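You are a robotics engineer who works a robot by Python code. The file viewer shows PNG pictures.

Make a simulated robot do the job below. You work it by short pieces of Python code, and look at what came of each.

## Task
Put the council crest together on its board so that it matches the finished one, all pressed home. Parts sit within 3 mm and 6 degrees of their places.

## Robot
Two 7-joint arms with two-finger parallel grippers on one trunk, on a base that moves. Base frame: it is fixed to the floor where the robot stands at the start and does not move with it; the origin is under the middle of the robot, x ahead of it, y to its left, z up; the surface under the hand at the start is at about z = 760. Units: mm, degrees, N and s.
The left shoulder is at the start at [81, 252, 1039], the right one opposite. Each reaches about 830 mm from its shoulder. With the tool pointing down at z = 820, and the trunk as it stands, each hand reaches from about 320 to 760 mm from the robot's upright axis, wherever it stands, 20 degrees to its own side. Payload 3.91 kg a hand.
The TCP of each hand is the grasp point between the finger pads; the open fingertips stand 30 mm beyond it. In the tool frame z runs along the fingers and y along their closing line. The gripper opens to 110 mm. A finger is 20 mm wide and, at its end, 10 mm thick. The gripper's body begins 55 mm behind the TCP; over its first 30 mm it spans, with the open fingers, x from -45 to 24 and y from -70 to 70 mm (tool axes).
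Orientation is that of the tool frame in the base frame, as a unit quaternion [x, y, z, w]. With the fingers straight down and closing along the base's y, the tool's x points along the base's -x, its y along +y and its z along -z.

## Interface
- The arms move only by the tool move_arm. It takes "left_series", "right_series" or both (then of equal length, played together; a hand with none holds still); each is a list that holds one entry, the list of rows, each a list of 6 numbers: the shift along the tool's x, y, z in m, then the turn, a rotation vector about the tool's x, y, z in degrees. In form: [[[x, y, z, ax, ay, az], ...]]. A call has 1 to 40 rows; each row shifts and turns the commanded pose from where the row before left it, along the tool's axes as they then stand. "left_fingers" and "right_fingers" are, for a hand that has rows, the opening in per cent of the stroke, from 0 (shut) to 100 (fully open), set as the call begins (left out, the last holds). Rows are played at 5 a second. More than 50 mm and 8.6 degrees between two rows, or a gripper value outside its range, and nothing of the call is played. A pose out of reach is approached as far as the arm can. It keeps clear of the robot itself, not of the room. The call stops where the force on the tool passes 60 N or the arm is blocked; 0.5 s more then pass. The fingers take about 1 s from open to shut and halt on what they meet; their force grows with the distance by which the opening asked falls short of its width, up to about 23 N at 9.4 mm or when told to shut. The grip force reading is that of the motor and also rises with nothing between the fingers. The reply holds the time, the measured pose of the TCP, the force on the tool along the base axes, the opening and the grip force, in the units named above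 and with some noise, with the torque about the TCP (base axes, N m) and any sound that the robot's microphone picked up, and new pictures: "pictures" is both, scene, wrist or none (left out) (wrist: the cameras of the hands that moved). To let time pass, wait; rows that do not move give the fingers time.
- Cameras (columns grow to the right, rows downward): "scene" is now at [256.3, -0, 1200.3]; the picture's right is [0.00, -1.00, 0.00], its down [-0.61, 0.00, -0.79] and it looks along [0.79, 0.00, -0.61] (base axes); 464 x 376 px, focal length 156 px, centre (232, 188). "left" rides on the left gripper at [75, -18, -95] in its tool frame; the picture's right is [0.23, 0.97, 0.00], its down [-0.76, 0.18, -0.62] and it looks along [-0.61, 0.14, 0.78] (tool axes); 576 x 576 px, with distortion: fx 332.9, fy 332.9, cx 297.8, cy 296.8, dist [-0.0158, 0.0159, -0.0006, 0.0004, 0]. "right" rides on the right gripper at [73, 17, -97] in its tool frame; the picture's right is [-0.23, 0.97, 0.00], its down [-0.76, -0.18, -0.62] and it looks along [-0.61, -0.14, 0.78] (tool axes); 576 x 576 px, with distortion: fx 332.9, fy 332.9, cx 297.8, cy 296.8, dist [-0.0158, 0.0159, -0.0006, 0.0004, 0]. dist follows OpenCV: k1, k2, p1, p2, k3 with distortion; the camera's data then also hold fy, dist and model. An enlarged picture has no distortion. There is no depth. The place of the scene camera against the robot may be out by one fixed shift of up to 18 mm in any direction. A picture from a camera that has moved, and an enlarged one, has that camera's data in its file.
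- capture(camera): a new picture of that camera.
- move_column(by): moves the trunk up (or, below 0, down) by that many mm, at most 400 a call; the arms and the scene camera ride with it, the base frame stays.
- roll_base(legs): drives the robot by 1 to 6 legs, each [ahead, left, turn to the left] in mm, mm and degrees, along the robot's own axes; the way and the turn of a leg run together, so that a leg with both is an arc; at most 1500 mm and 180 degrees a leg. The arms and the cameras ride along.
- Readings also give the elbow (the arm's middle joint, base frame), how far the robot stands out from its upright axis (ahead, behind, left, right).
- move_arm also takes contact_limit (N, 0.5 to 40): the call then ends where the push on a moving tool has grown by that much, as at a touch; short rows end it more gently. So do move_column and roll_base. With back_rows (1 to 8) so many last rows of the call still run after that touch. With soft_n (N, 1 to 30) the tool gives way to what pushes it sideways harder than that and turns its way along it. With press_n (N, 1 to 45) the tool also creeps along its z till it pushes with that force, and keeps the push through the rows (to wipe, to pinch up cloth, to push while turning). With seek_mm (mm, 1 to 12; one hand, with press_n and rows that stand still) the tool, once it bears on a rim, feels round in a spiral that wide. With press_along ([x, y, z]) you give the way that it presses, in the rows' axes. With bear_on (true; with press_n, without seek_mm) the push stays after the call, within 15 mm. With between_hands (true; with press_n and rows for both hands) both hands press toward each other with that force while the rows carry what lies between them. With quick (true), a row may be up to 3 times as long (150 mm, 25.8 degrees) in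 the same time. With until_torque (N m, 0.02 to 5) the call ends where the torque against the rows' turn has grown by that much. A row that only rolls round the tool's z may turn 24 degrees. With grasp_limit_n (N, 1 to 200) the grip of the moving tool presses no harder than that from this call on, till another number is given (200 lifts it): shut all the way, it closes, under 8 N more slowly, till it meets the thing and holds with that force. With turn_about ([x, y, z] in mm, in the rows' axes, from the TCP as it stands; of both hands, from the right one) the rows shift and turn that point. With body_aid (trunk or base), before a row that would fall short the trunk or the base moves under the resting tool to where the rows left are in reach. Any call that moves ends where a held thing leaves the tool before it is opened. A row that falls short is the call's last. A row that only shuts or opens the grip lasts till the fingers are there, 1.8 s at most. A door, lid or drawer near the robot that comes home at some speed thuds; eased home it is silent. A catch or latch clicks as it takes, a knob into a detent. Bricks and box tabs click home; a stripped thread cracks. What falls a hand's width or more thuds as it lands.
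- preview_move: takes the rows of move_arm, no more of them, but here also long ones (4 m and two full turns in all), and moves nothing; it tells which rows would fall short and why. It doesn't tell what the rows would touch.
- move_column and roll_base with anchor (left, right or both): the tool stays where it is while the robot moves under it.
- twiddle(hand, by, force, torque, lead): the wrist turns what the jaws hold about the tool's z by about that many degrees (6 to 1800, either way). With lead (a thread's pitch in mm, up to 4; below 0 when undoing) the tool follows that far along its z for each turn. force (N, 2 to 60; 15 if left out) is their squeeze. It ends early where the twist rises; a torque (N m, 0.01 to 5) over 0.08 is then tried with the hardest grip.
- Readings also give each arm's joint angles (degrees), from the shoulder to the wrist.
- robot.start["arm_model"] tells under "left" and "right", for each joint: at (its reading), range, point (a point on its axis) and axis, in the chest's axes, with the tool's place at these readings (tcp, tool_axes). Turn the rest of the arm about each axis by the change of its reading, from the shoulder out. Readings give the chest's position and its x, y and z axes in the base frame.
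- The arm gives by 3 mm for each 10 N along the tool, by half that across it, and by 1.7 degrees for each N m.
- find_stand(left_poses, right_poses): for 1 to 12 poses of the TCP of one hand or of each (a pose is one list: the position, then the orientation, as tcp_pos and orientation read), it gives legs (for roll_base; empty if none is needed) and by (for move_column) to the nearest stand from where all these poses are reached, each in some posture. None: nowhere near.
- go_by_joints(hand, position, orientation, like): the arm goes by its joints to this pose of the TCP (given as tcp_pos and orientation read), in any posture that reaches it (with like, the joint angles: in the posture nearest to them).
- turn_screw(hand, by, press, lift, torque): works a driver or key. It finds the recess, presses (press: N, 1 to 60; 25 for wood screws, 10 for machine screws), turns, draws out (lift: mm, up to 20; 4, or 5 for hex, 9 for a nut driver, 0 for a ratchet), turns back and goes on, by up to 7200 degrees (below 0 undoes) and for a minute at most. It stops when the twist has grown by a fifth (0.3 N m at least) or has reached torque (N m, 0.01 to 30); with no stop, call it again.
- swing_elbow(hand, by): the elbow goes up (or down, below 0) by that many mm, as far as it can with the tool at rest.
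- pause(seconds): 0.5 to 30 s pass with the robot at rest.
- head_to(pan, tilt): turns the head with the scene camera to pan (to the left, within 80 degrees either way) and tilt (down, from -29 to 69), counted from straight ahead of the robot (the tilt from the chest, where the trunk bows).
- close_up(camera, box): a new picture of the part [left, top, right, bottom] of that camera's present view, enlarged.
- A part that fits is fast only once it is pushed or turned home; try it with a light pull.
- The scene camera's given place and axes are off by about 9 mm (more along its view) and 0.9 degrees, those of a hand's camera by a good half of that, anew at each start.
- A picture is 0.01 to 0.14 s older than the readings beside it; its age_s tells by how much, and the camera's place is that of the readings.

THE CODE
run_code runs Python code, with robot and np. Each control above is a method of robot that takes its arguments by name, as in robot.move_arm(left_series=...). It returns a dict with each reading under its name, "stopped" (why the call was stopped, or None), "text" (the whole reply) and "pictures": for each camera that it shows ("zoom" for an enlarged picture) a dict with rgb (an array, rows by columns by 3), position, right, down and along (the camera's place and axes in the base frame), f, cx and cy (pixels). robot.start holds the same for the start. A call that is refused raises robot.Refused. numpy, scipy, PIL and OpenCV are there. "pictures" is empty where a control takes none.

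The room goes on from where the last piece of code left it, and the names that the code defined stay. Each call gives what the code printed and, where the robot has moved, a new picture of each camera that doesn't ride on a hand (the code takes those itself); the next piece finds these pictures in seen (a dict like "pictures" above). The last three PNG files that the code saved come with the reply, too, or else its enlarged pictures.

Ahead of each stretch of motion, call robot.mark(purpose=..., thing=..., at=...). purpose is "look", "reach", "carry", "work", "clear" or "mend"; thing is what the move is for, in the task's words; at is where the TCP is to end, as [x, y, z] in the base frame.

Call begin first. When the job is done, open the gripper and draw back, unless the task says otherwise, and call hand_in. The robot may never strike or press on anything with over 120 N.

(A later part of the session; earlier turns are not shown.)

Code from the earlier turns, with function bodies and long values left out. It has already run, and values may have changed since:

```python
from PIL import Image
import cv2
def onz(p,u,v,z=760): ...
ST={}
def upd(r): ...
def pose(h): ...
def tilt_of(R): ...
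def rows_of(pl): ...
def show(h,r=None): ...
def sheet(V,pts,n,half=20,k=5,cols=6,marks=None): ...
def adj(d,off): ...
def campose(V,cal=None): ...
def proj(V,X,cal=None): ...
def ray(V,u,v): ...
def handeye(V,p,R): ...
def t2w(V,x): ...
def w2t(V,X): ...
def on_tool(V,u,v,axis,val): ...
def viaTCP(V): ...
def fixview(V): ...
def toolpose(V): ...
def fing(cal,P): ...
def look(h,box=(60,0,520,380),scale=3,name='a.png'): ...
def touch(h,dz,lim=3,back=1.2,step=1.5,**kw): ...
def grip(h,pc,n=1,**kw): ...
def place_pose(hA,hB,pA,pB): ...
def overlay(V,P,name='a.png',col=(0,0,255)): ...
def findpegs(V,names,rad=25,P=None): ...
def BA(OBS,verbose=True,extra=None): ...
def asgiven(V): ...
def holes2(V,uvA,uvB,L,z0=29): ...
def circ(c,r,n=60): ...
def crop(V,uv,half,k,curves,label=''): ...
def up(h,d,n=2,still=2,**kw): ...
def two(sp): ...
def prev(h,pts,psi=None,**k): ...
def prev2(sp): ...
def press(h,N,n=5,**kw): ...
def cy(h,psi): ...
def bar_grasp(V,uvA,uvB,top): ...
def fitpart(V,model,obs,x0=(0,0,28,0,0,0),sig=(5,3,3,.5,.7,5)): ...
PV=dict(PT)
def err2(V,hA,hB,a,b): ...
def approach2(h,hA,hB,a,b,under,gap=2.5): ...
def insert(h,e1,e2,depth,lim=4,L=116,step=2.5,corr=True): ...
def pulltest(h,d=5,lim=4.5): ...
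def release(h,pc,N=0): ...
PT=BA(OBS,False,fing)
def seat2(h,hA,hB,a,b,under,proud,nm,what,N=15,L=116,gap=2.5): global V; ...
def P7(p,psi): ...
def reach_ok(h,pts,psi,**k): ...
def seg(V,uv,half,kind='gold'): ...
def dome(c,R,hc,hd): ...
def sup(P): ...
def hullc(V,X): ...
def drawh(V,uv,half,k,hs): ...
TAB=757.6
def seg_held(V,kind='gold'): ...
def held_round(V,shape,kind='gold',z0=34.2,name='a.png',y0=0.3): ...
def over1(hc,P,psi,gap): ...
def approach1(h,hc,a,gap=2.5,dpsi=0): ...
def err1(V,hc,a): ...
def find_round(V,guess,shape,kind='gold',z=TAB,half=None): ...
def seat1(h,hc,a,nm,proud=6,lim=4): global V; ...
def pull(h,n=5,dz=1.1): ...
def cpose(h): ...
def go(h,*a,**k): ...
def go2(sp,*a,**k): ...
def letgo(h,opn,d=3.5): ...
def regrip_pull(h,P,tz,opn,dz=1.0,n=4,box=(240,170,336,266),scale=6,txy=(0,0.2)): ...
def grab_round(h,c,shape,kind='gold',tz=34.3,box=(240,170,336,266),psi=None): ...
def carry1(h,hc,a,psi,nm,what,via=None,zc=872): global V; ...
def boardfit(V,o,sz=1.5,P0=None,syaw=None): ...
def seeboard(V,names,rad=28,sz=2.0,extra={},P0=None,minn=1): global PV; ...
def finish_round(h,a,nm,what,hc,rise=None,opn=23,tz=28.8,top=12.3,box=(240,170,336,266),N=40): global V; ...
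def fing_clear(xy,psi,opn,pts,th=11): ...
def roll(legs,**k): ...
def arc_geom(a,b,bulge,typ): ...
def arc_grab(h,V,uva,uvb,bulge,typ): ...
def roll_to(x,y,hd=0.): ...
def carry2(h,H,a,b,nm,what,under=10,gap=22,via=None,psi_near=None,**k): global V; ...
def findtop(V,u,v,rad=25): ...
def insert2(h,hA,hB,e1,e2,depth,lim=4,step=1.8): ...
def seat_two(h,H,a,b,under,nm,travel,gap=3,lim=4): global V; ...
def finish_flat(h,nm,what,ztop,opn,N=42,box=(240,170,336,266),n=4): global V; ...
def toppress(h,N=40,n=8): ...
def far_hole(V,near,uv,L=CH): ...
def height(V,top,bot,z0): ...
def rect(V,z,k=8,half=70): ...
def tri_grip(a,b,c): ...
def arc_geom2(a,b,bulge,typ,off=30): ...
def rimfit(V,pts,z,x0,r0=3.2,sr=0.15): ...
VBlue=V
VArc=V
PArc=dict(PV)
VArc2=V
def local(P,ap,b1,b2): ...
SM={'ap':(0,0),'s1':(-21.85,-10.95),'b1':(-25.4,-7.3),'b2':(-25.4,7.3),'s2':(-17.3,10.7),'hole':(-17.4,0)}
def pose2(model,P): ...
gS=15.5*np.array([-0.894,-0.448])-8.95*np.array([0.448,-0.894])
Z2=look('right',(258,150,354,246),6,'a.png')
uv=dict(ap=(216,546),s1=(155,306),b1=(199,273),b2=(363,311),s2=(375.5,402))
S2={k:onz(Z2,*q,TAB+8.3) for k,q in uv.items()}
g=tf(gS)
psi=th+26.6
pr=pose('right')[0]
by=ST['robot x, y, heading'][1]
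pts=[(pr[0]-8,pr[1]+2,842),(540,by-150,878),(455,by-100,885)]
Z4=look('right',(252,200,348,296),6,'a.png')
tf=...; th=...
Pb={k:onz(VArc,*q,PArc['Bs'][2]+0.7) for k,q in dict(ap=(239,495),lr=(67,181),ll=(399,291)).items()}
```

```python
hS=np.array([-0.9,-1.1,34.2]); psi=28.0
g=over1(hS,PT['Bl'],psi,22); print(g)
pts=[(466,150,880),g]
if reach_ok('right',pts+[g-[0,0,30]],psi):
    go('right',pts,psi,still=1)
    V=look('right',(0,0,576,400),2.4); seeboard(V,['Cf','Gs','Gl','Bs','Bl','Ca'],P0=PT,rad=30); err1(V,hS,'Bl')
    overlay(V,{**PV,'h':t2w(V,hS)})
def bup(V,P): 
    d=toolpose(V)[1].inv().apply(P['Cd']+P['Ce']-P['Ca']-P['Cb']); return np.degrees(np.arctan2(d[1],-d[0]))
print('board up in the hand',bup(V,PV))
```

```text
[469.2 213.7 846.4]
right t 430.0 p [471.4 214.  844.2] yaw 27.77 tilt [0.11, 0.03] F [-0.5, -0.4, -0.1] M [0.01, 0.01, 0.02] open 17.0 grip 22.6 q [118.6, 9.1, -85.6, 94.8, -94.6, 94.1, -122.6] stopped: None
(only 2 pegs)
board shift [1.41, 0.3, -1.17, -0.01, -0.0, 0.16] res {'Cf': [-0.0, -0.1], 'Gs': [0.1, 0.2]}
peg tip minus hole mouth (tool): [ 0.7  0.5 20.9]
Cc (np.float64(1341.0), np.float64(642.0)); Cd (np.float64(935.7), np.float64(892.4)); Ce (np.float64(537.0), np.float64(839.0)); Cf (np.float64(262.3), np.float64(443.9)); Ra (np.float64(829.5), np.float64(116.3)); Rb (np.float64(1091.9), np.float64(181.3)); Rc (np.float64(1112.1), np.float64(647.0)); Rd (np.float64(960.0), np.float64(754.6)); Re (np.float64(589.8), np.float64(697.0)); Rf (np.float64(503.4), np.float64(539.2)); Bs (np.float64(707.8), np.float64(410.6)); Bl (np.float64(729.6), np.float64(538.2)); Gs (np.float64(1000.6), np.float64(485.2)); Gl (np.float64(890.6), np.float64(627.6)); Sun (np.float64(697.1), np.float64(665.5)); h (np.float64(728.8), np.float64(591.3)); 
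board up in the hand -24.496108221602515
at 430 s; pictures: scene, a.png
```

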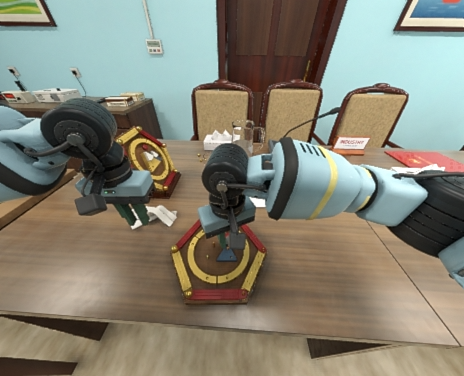

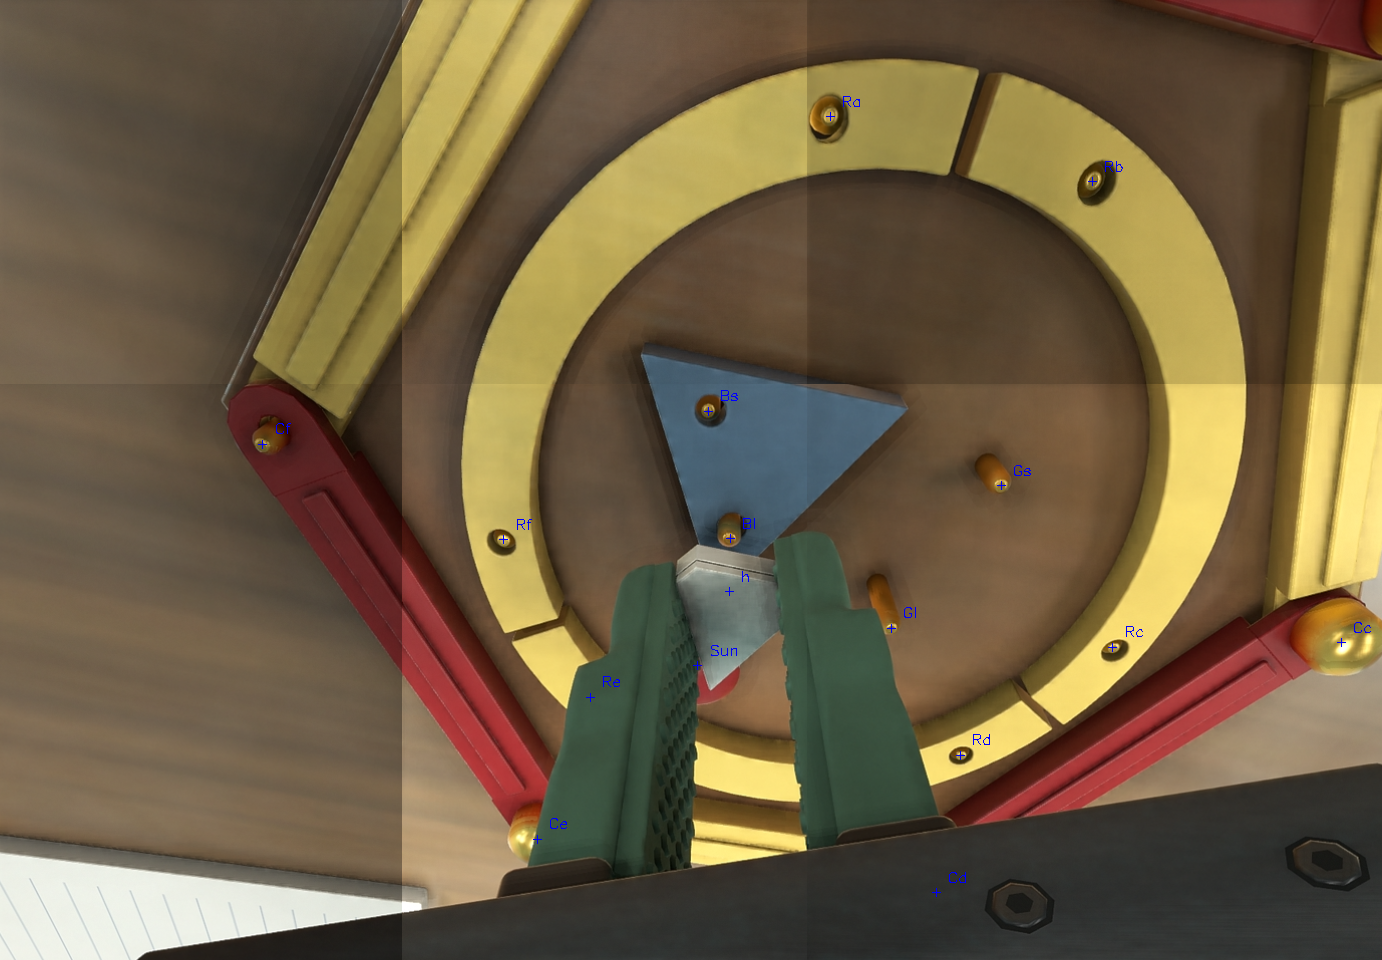

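```python
VSm=V; PSm=dict(PV)
nm=['Cf','Gs','Gl']
e=seat1('right',hS,'Bl',nm,proud=5.8); print(bup(V,PV))
overlay(V,{**PV,'h':t2w(V,hS)})
```

```text
right t 431.2 p [467.8 212.  826.1] yaw 27.77 tilt [0.0, 0.0] F [0.9, -0.2, 0.5] M [-0.02, 0.05, -0.02] open 17.0 grip 22.7 q [117.0, 9.4, -86.8, 95.2, -96.2, 92.7, -122.3] stopped: None
(only 2 pegs)
board shift [-1.15, -1.46, -0.74, -0.0, -0.0, 0.01] res {'Cf': [-0.0, 0.0], 'Gs': [0.0, 0.0]}
peg tip minus hole mouth (tool): [-1.7 -0.2  3.6]
right t 433.2 p [471.3 214.2 820.5] yaw 27.77 tilt [0.11, 0.03] F [-0.6, 0.5, 0.6] M [-0.03, 0.02, -0.01] open 17.0 grip 22.8 q [116.5, 9.2, -87.3, 94.7, -96.8, 92.2, -122.7] stopped: stopped in row 7 (right hand): the force on the tool changed by as much as was asked; the commanded pose now lies on the row's line, as far along as the tool got
   sank 5.6
(only 2 pegs)
board shift [1.92, 1.4, 0.54, -0.0, -0.0, 0.02] res {'Cf': [0.0, -0.0], 'Gs': [-0.0, 0.0]}
peg tip minus hole mouth (tool): [ 0.  -0.1 -2.6]
-24.468210850737204
Ce (np.float64(519.0), np.float64(909.9)); Cf (np.float64(198.6), np.float64(497.9)); Ra (np.float64(843.8), np.float64(128.7)); Rb (np.float64(1146.7), np.float64(203.1)); Rc (np.float64(1151.1), np.float64(710.3)); Rd (np.float64(980.5), np.float64(821.1)); Re (np.float64(575.0), np.float64(762.0)); Rf (np.float64(475.8), np.float64(597.1)); Bs (np.float64(703.4), np.float64(458.3)); Bl (np.float64(728.2), np.float64(598.2)); Gs (np.float64(1032.9), np.float64(540.4)); Gl (np.float64(907.9), np.float64(695.4)); Sun (np.float64(692.7), np.float64(728.1)); h (np.float64(728.8), np.float64(591.3));
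at 433 s; pictures: scene, a.png
```

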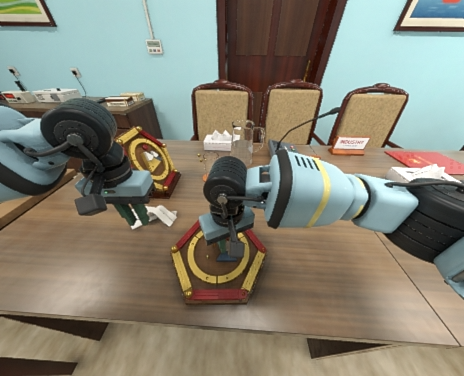

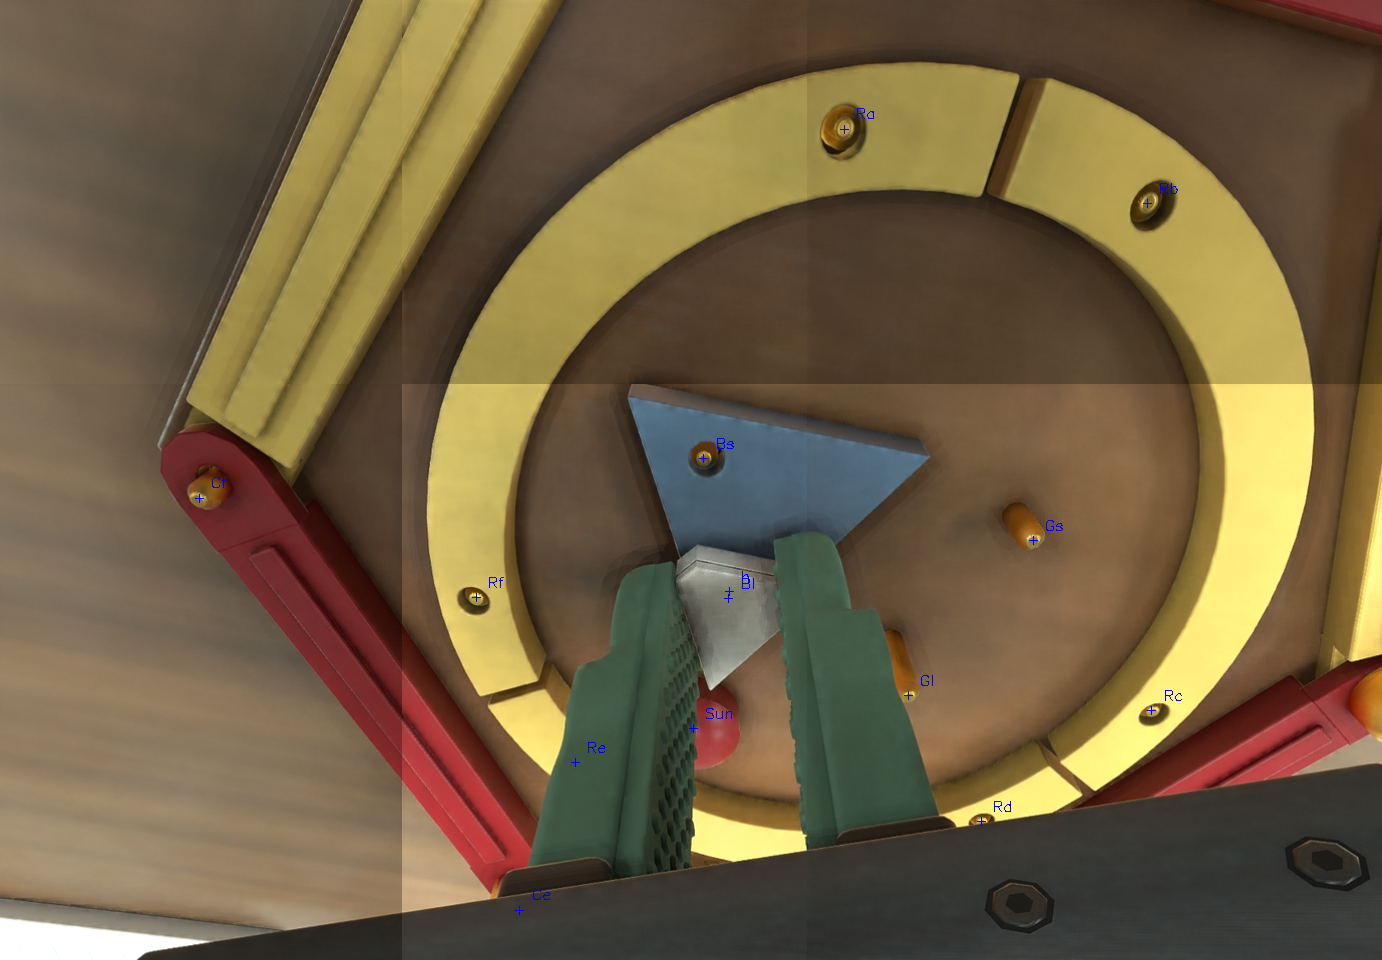

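```python
robot.mark(purpose='work',thing='press the small snow cap home',at=(pose('right')[0]-[0,0,3]).tolist())
press('right',28,7)
V=look('right',(0,0,576,400),2.4); seeboard(V,nm,sz=3); err1(V,hS,'Bl'); print(bup(V,PV))
Z5=look('right',(252,200,348,296),6,None); Image.fromarray(np.hstack([Z4['rgb'],Z5['rgb']])).save('b.png')
```

```text
right t 434.8 p [469.7 213.9 815.9] yaw 27.88 tilt [-0.08, -0.14] F [-1.1, -4.5, 27.9] M [-0.1, 0.18, 0.0] open 17.0 grip 22.7 q [116.1, 9.2, -87.5, 94.4, -97.2, 91.8, -123.0] stopped: None
board shift [-1.71, 0.17, -0.81, 0.0, -0.01, 0.07] res {'Cf': [-0.0, 0.1], 'Gs': [0.3, 0.3], 'Gl': [-0.2, -0.4]}
peg tip minus hole mouth (tool): [-0.   0.2 -6.4]
-24.513117213951045
at 435 s; pictures: scene, a.png, b.png
```

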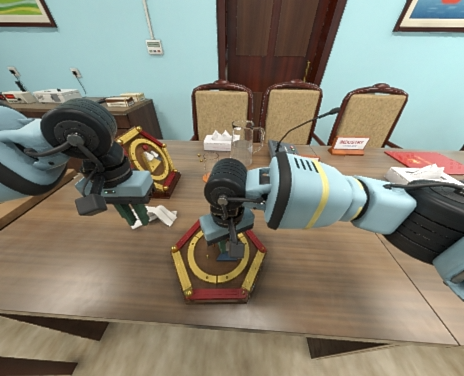

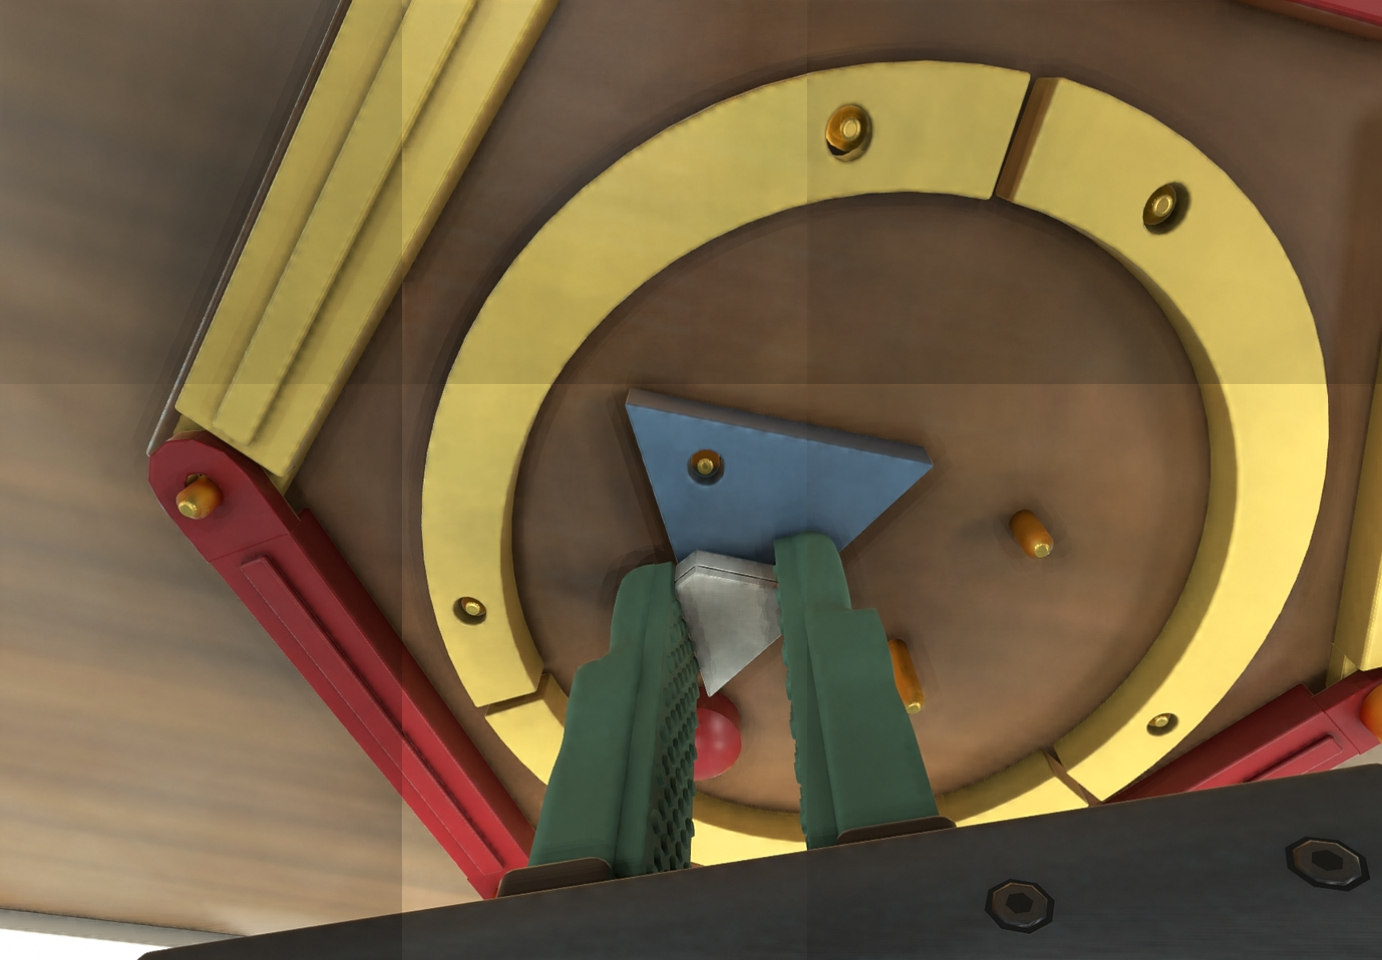

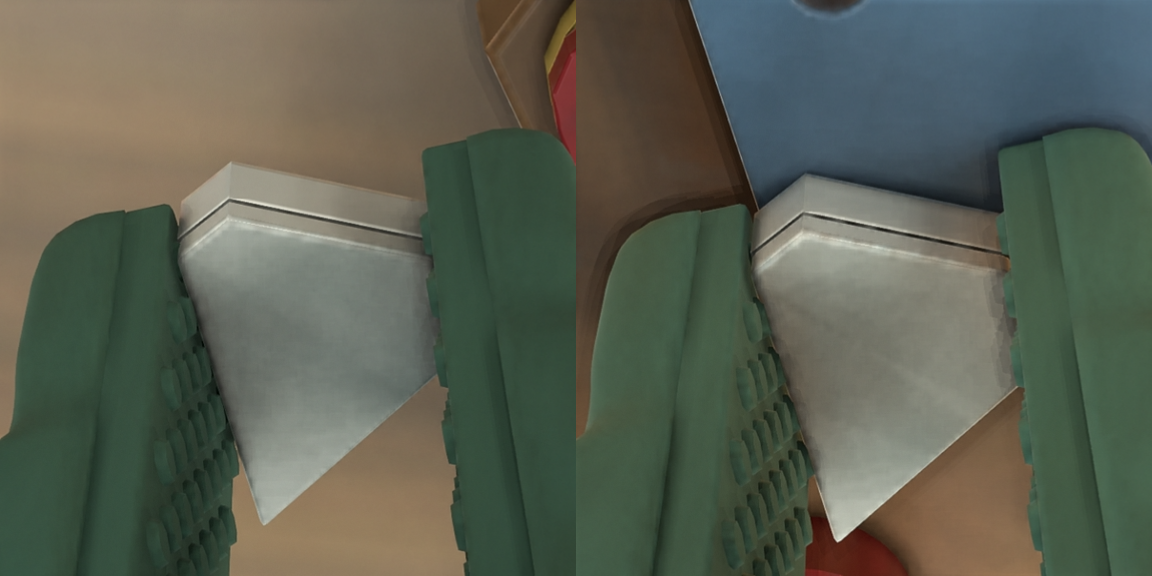

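```python
release('right',23,28)
upd(robot.move_arm(right_series=[[[-0.0004,-0.0005,-0.0065,0,0,0]]*2])); show('right')
grip('right',0)
r=toppress('right',40,9); print(r.get('heard'))
V=look('right',(0,0,576,400),2.4); seeboard(V,nm,sz=3); print('peg tip in tool',w2t(V,PV['Bl']))
Z6=look('right',(252,180,348,276),6,'b.png')
```

```text
right t 435.5 p [471.  214.5 815.9] yaw 27.88 tilt [-0.31, -0.19] F [3.2, -0.1, 4.7] M [0.06, -0.03, -0.02] open 24.7 grip 0.0 q [116.1, 9.4, -87.4, 94.7, -97.2, 91.7, -122.9] stopped: None
right t 436.2 p [472.7 213.5 827.4] yaw 27.88 tilt [-0.08, -0.14] F [-0.3, -0.3, 0.4] M [-0.04, 0.02, -0.01] open 25.2 grip 0.1 q [117.1, 9.3, -86.6, 94.6, -96.2, 92.6, -122.9] stopped: None
right t 437.0 p [472.7 213.5 827.4] yaw 27.88 tilt [-0.08, -0.14] F [-0.8, 0.4, 0.8] M [0.03, 0.0, -0.01] open 0.0 grip 17.5 q [117.1, 9.3, -86.6, 94.6, -96.2, 92.6, -122.9] stopped: None
right t 439.0 p [472.7 213.6 826.3] yaw 27.66 tilt [0.11, -0.45] F [-2.3, -3.0, 39.0] M [-0.13, 0.12, -0.02] open 0.0 grip 17.5 q [116.8, 9.1, -86.8, 94.2, -96.7, 92.4, -123.2] stopped: None
None
board shift [1.55, -0.73, 1.35, 0.0, -0.01, -0.19] res {'Cf': [-0.0, 0.1], 'Gs': [0.3, 0.3], 'Gl': [-0.3, -0.5]}
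peg tip in tool [ 0.8 -0.5 36.9]
at 439 s; pictures: scene, a.png, b.png
```

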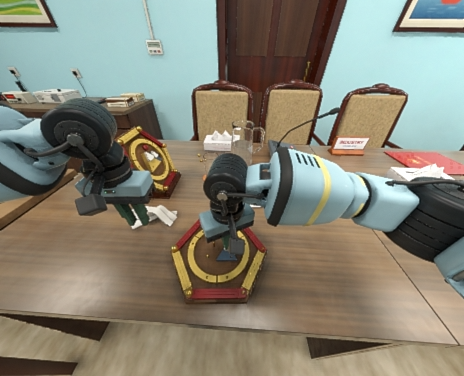

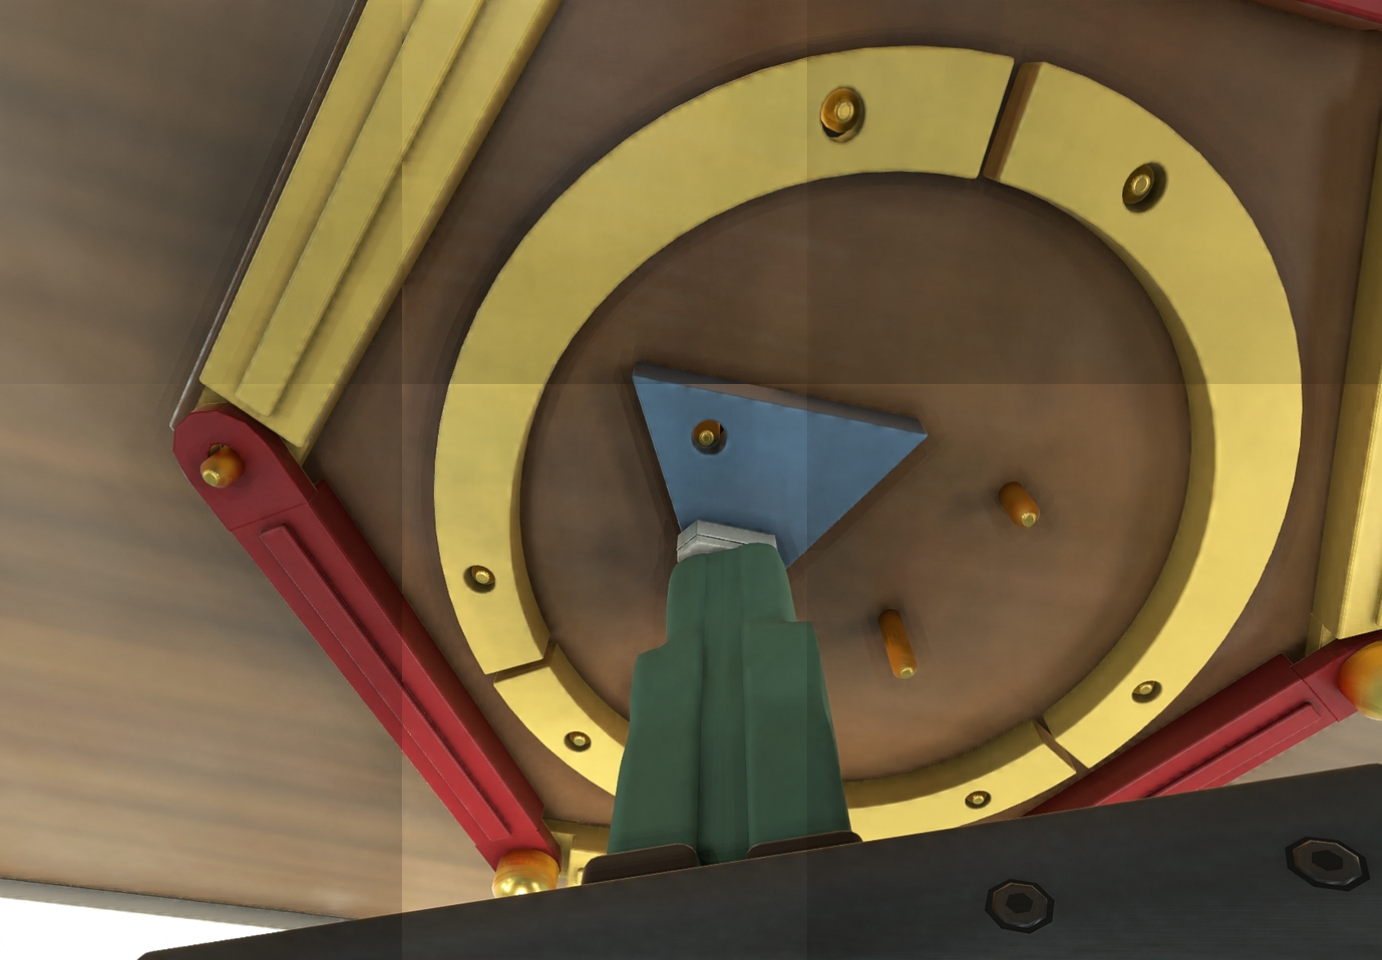

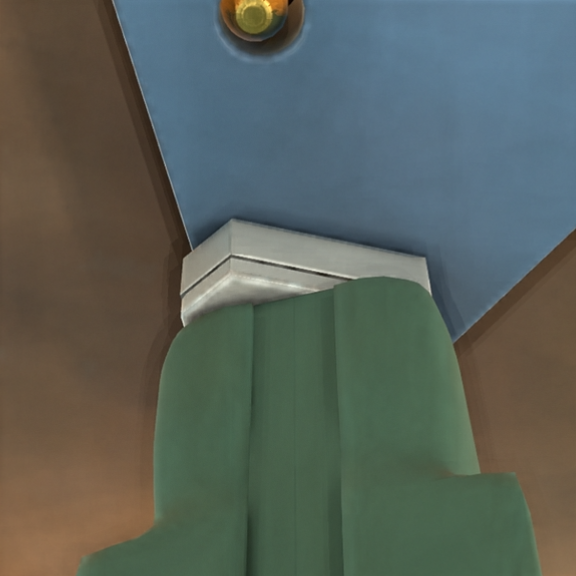

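```python
robot.mark(purpose='work',thing='light pull on the small snow cap',at=(pose('right')[0]-[0,0,8]).tolist())
held=regrip_pull('right',PV['Bl'],29.6,23,box=(252,200,348,296),txy=(-0.9,-0.8)); print(held)
```

```text
right t 440.3 p [472.1 214.1 832.9] yaw 27.88 tilt [0.14, -0.08] F [-0.5, 0.2, 0.3] M [0.0, -0.01, 0.01] open 0.0 grip 17.4 q [117.5, 9.2, -86.3, 94.5, -95.7, 93.2, -123.1] stopped: None
right t 441.1 p [472.1 214.  833.2] yaw 27.88 tilt [0.14, -0.08] F [-0.3, 0.0, -1.0] M [0.02, -0.01, -0.02] open 25.0 grip 0.0 q [117.5, 9.2, -86.3, 94.5, -95.7, 93.3, -123.1] stopped: None
right t 442.2 p [471.4 211.4 818.5] yaw 27.88 tilt [0.14, -0.08] F [-0.4, 0.1, -0.2] M [-0.04, 0.01, 0.01] open 25.0 grip 0.0 q [116.2, 9.4, -87.4, 94.6, -97.0, 92.1, -123.1] stopped: None
right t 442.8 p [471.2 211.8 818.7] yaw 27.88 tilt [0.14, -0.08] F [-0.1, 0.5, 0.5] M [0.02, 0.01, 0.0] open 17.0 grip 22.4 q [116.2, 9.4, -87.3, 94.6, -97.0, 92.1, -123.1] stopped: None
right t 444.3 p [471.9 212.5 822.7] yaw 27.88 tilt [0.14, -0.08] F [1.0, -0.1, -0.5] M [-0.01, 0.0, 0.03] open 17.0 grip 23.3 q [116.6, 9.3, -87.0, 94.6, -96.6, 92.5, -123.0] stopped: None
   pull mean F [-0.16, -0.05, 0.07]
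False
at 444 s; pictures: scene, b.png
```

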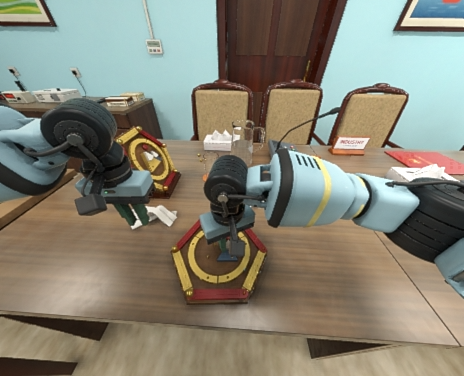

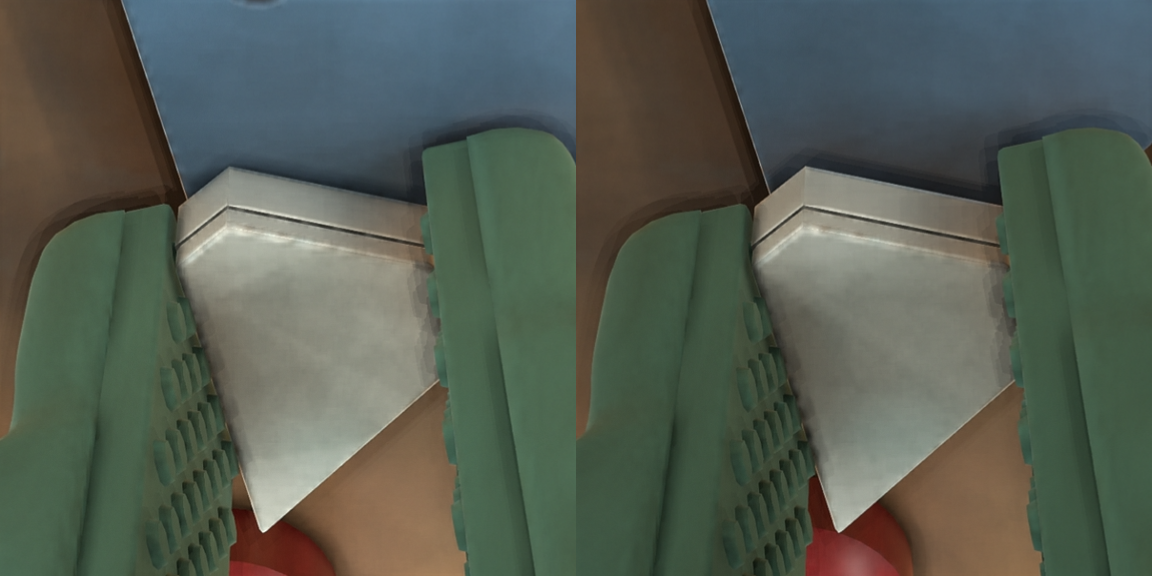

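```python
V=look('right',(0,0,576,400),2.4); seeboard(V,nm,sz=3); print('peg tip in tool',w2t(V,PV['Bl']))
Z7=look('right',(252,200,348,296),6,None)
def big(Z,box,k=3): 
    l,t,r,b=box; return cv2.resize(Z['rgb'][t:b,l:r],None,fx=k,fy=k,interpolation=cv2.INTER_CUBIC)
Image.fromarray(np.hstack([big(Z4,(160,140,300,290)),big(Z5,(160,140,300,290)),big(Z7,(160,140,300,290))])).save('b.png')
Image.fromarray(np.hstack([crop(VSm,(730,530),40,6,[]),crop(VBlue,(670,700),40,6,[]),crop(VArc2,(128,470),40,6,[])])).save('c.png')
```

```text
board shift [0.45, -1.13, -0.15, 0.0, -0.01, 0.24] res {'Cf': [-0.0, 0.1], 'Gs': [0.5, 0.4], 'Gl': [-0.5, -0.6]}
peg tip in tool [-0.5 -1.  33.4]
at 444 s; pictures: a.png, b.png, c.png
```

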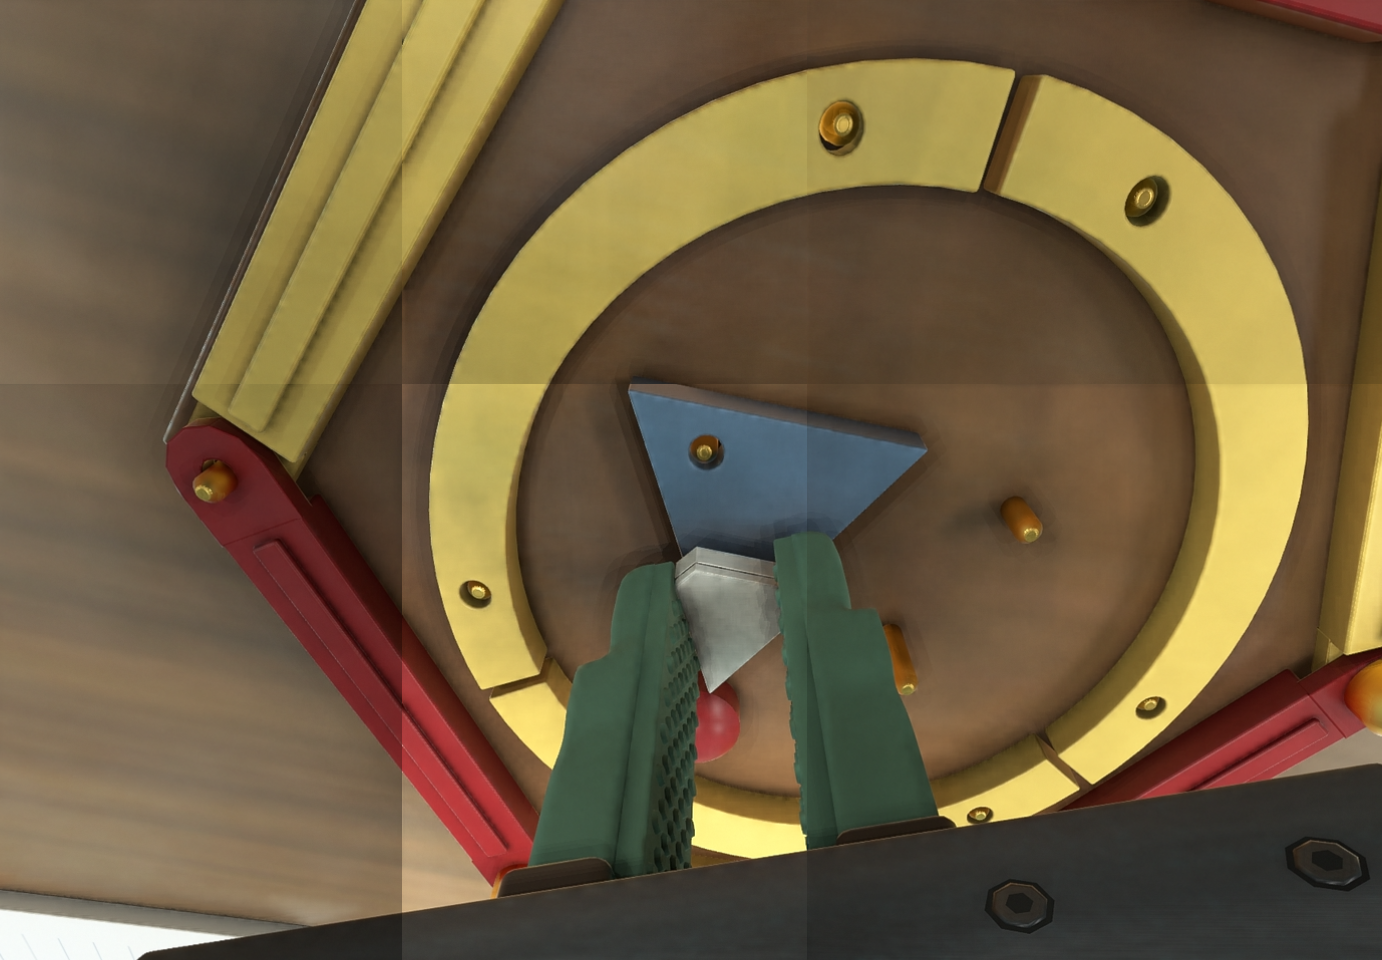

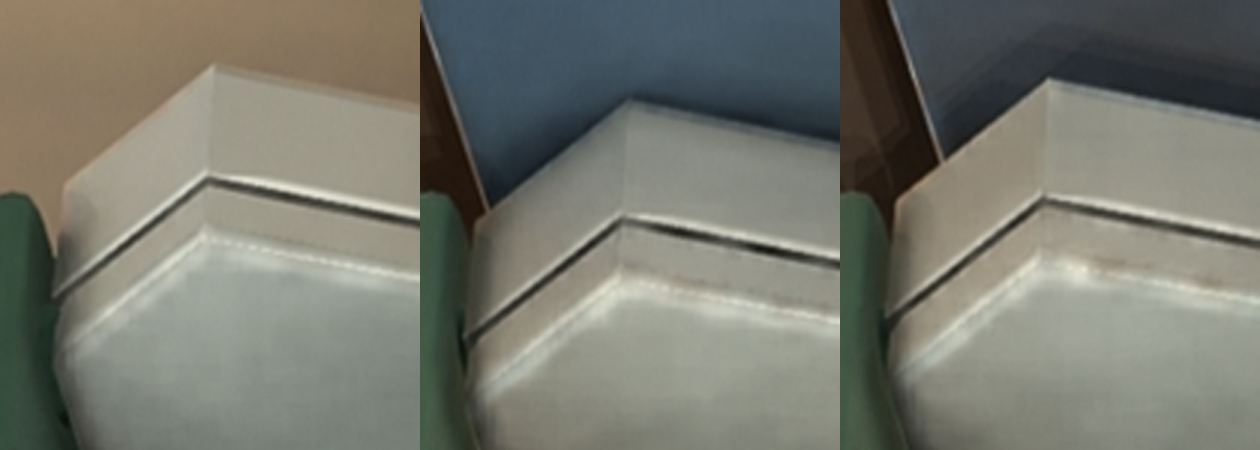

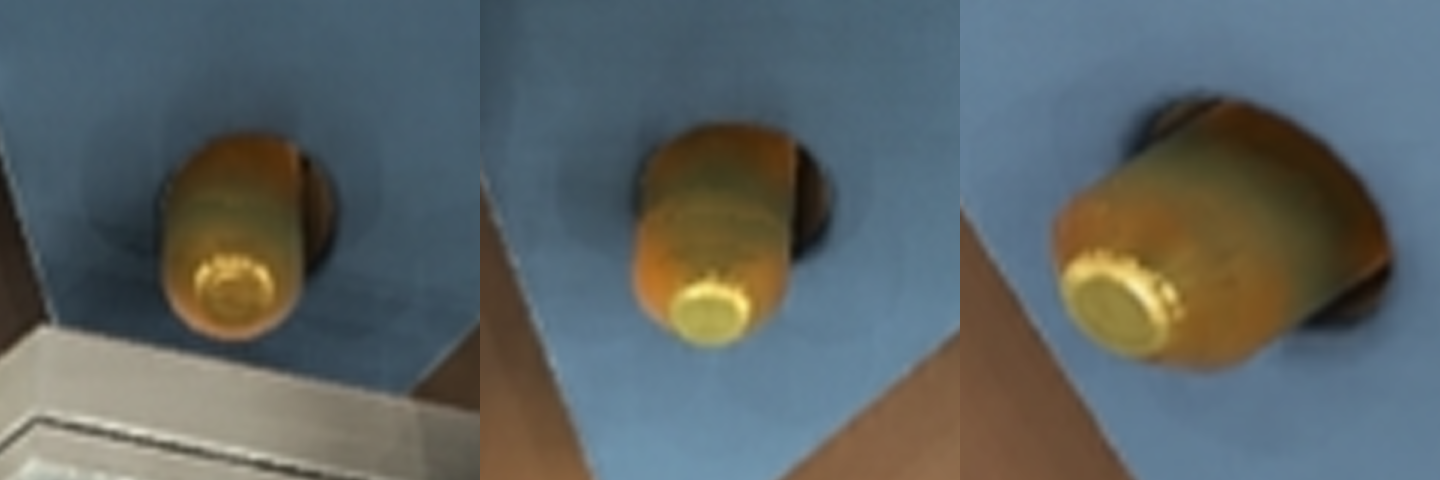

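```python
robot.mark(purpose='mend',thing='small snow cap: lift clear and press home again',at=(pose('right')[0]-[0,0,5]).tolist())
hS=np.array([-0.5,-1.0,33.8])
up('right',4,2,1)
V=look('right',(0,0,576,400),2.4); seeboard(V,nm,sz=3); e=err1(V,hS,'Bl')
r=insert('right',e,e,e[2]+9,lim=3,L=0,step=1.3); print(r.get('heard'))
V=look('right',(0,0,576,400),2.4); seeboard(V,nm,sz=3); e=err1(V,hS,'Bl')
Z8=look('right',(252,200,348,296),6,None)
r=press('right',12,5); print(r.get('heard'))
V=look('right',(0,0,576,400),2.4); seeboard(V,nm,sz=3); e=err1(V,hS,'Bl')
Z9=look('right',(252,200,348,296),6,None)
Image.fromarray(np.hstack([big(Z,(160,140,300,290)) for Z in(Z7,Z8,Z9)])).save('b.png')
```

```text
right t 445.0 p [471.2 211.9 826.4] yaw 27.88 tilt [0.14, -0.08] F [-0.2, 0.4, -0.1] M [0.01, 0.0, 0.0] open 17.0 grip 22.7 q [116.9, 9.3, -86.7, 94.7, -96.3, 92.8, -123.0] stopped: None
   mean F [-0.16, -0.05, 0.07]
board shift [-0.61, -0.52, -0.25, 0.01, -0.01, -0.0] res {'Cf': [-0.1, 0.1], 'Gs': [0.3, 0.4], 'Gl': [-0.3, -0.5]}
peg tip minus hole mouth (tool): [-0.1 -0.   3.6]
right t 447.1 p [471.5 212.7 819.6] yaw 27.88 tilt [0.14, -0.08] F [0.0, 0.4, 0.2] M [-0.01, -0.02, -0.01] open 17.0 grip 22.8 q [116.3, 9.3, -87.3, 94.6, -96.9, 92.2, -123.1] stopped: stopped in row 8 (right hand): the force on the tool changed by as much as was asked; the commanded pose now lies on the row's line, as far along as the tool got
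   sank 6.8
None
(only 2 pegs)
board shift [0.29, 0.92, 0.45, -0.0, -0.0, 0.0] res {'Cf': [0.0, -0.0], 'Gs': [-0.0, -0.0]}
peg tip minus hole mouth (tool): [-0.2  0.1 -3.7]
right t 448.2 p [471.  213.8 817. ] yaw 27.88 tilt [0.25, -0.06] F [-0.8, -1.5, 13.2] M [-0.1, 0.05, 0.02] open 17.0 grip 22.7 q [116.2, 9.3, -87.3, 94.4, -97.1, 92.1, -123.2] stopped: None
snap
board shift [-0.53, 1.12, -1.22, 0.01, -0.02, 0.06] res {'Cf': [-0.1, 0.2], 'Gs': [0.6, 0.4], 'Gl': [-0.5, -0.7]}
peg tip minus hole mouth (tool): [-0.2  0.2 -5. ]
at 448 s; pictures: scene, a.png, b.png
```

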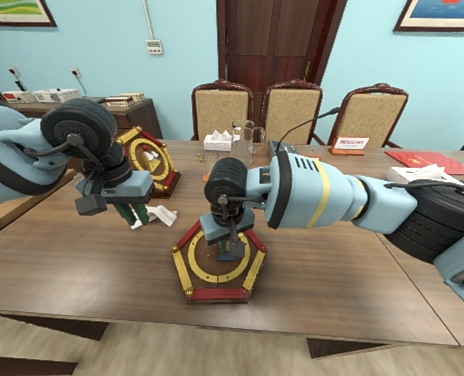

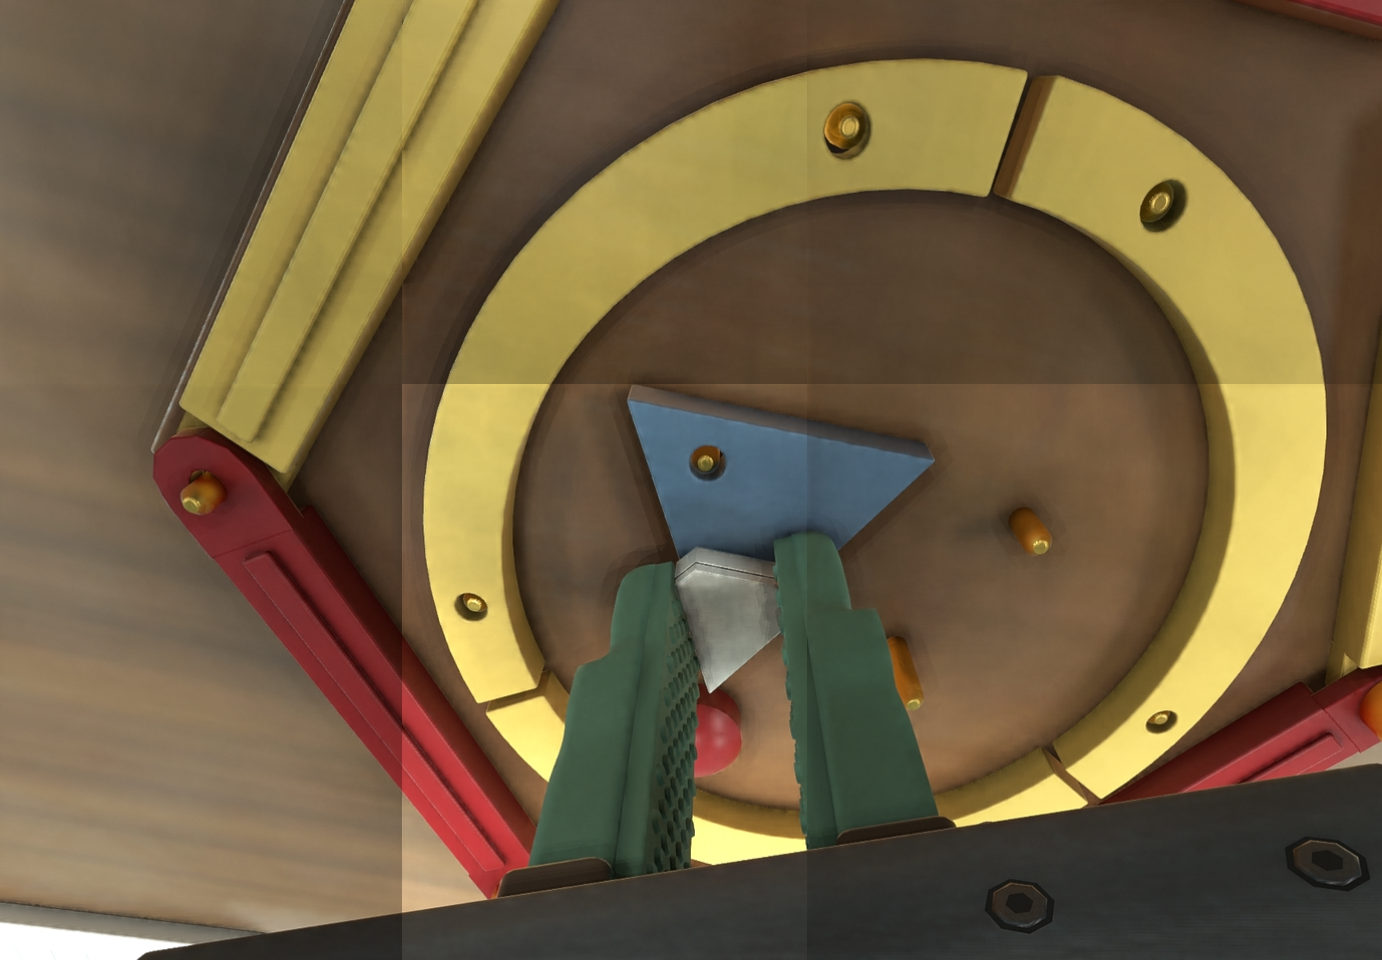

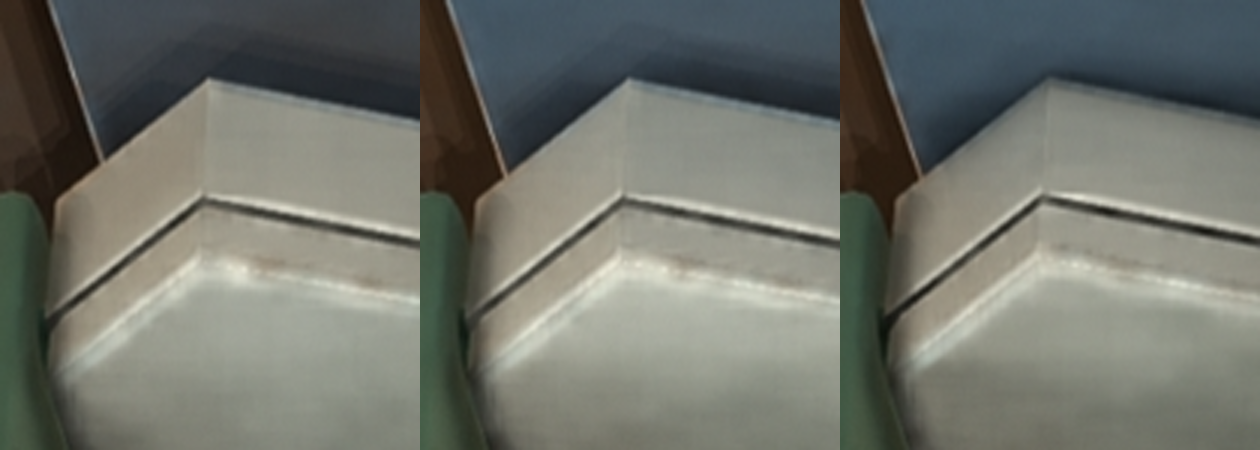

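```python
robot.mark(purpose='work',thing='light pull on the small snow cap',at=pose('right')[0].tolist())
r=up('right',3.5,3,3); print(r.get('heard'))
```

```text
right t 449.5 p [471.  213.8 817. ] yaw 27.88 tilt [0.14, -0.08] F [-0.1, -0.9, 3.5] M [-0.04, 0.08, -0.05] open 17.0 grip 23.2 q [116.2, 9.3, -87.3, 94.5, -97.1, 92.2, -123.1] stopped: None
   mean F [-0.06, -0.56, 4.33]
None
at 450 s; pictures: scene
```

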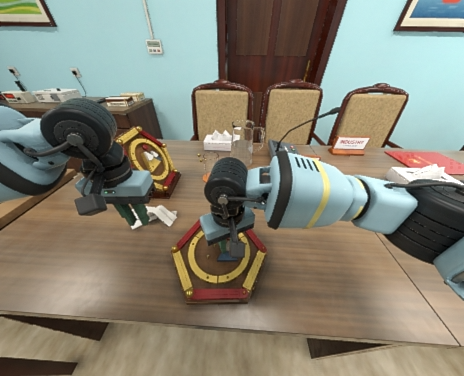

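```python
_show=show
def show(h,r=None):
    _show(h,r)
    if r is not None and r.get('heard'): print('   HEARD',r.get('heard'))
r=up('right',2.8,3,4)
V=look('right',(0,0,576,400),2.4); seeboard(V,nm,sz=3); e=err1(V,hS,'Bl')
Z10=look('right',(252,200,348,296),6,None)
Image.fromarray(np.hstack([big(Z,(160,140,300,290)) for Z in(Z8,Z9,Z10)])).save('b.png')
```

```text
right t 451.0 p [471.  213.8 817.1] yaw 27.88 tilt [0.11, 0.03] F [0.2, -0.3, -3.1] M [-0.04, 0.04, -0.01] open 17.0 grip 22.9 q [116.2, 9.3, -87.3, 94.6, -97.0, 92.2, -123.1] stopped: None
   mean F [0.16, 0.32, -2.69]
(only 2 pegs)
board shift [-0.05, 0.07, -0.09, 0.0, 0.0, -0.06] res {'Cf': [-0.0, 0.0], 'Gs': [0.0, -0.0]}
peg tip minus hole mouth (tool): [-0.3  0.2 -4.8]
at 451 s; pictures: scene, a.png, b.png
```

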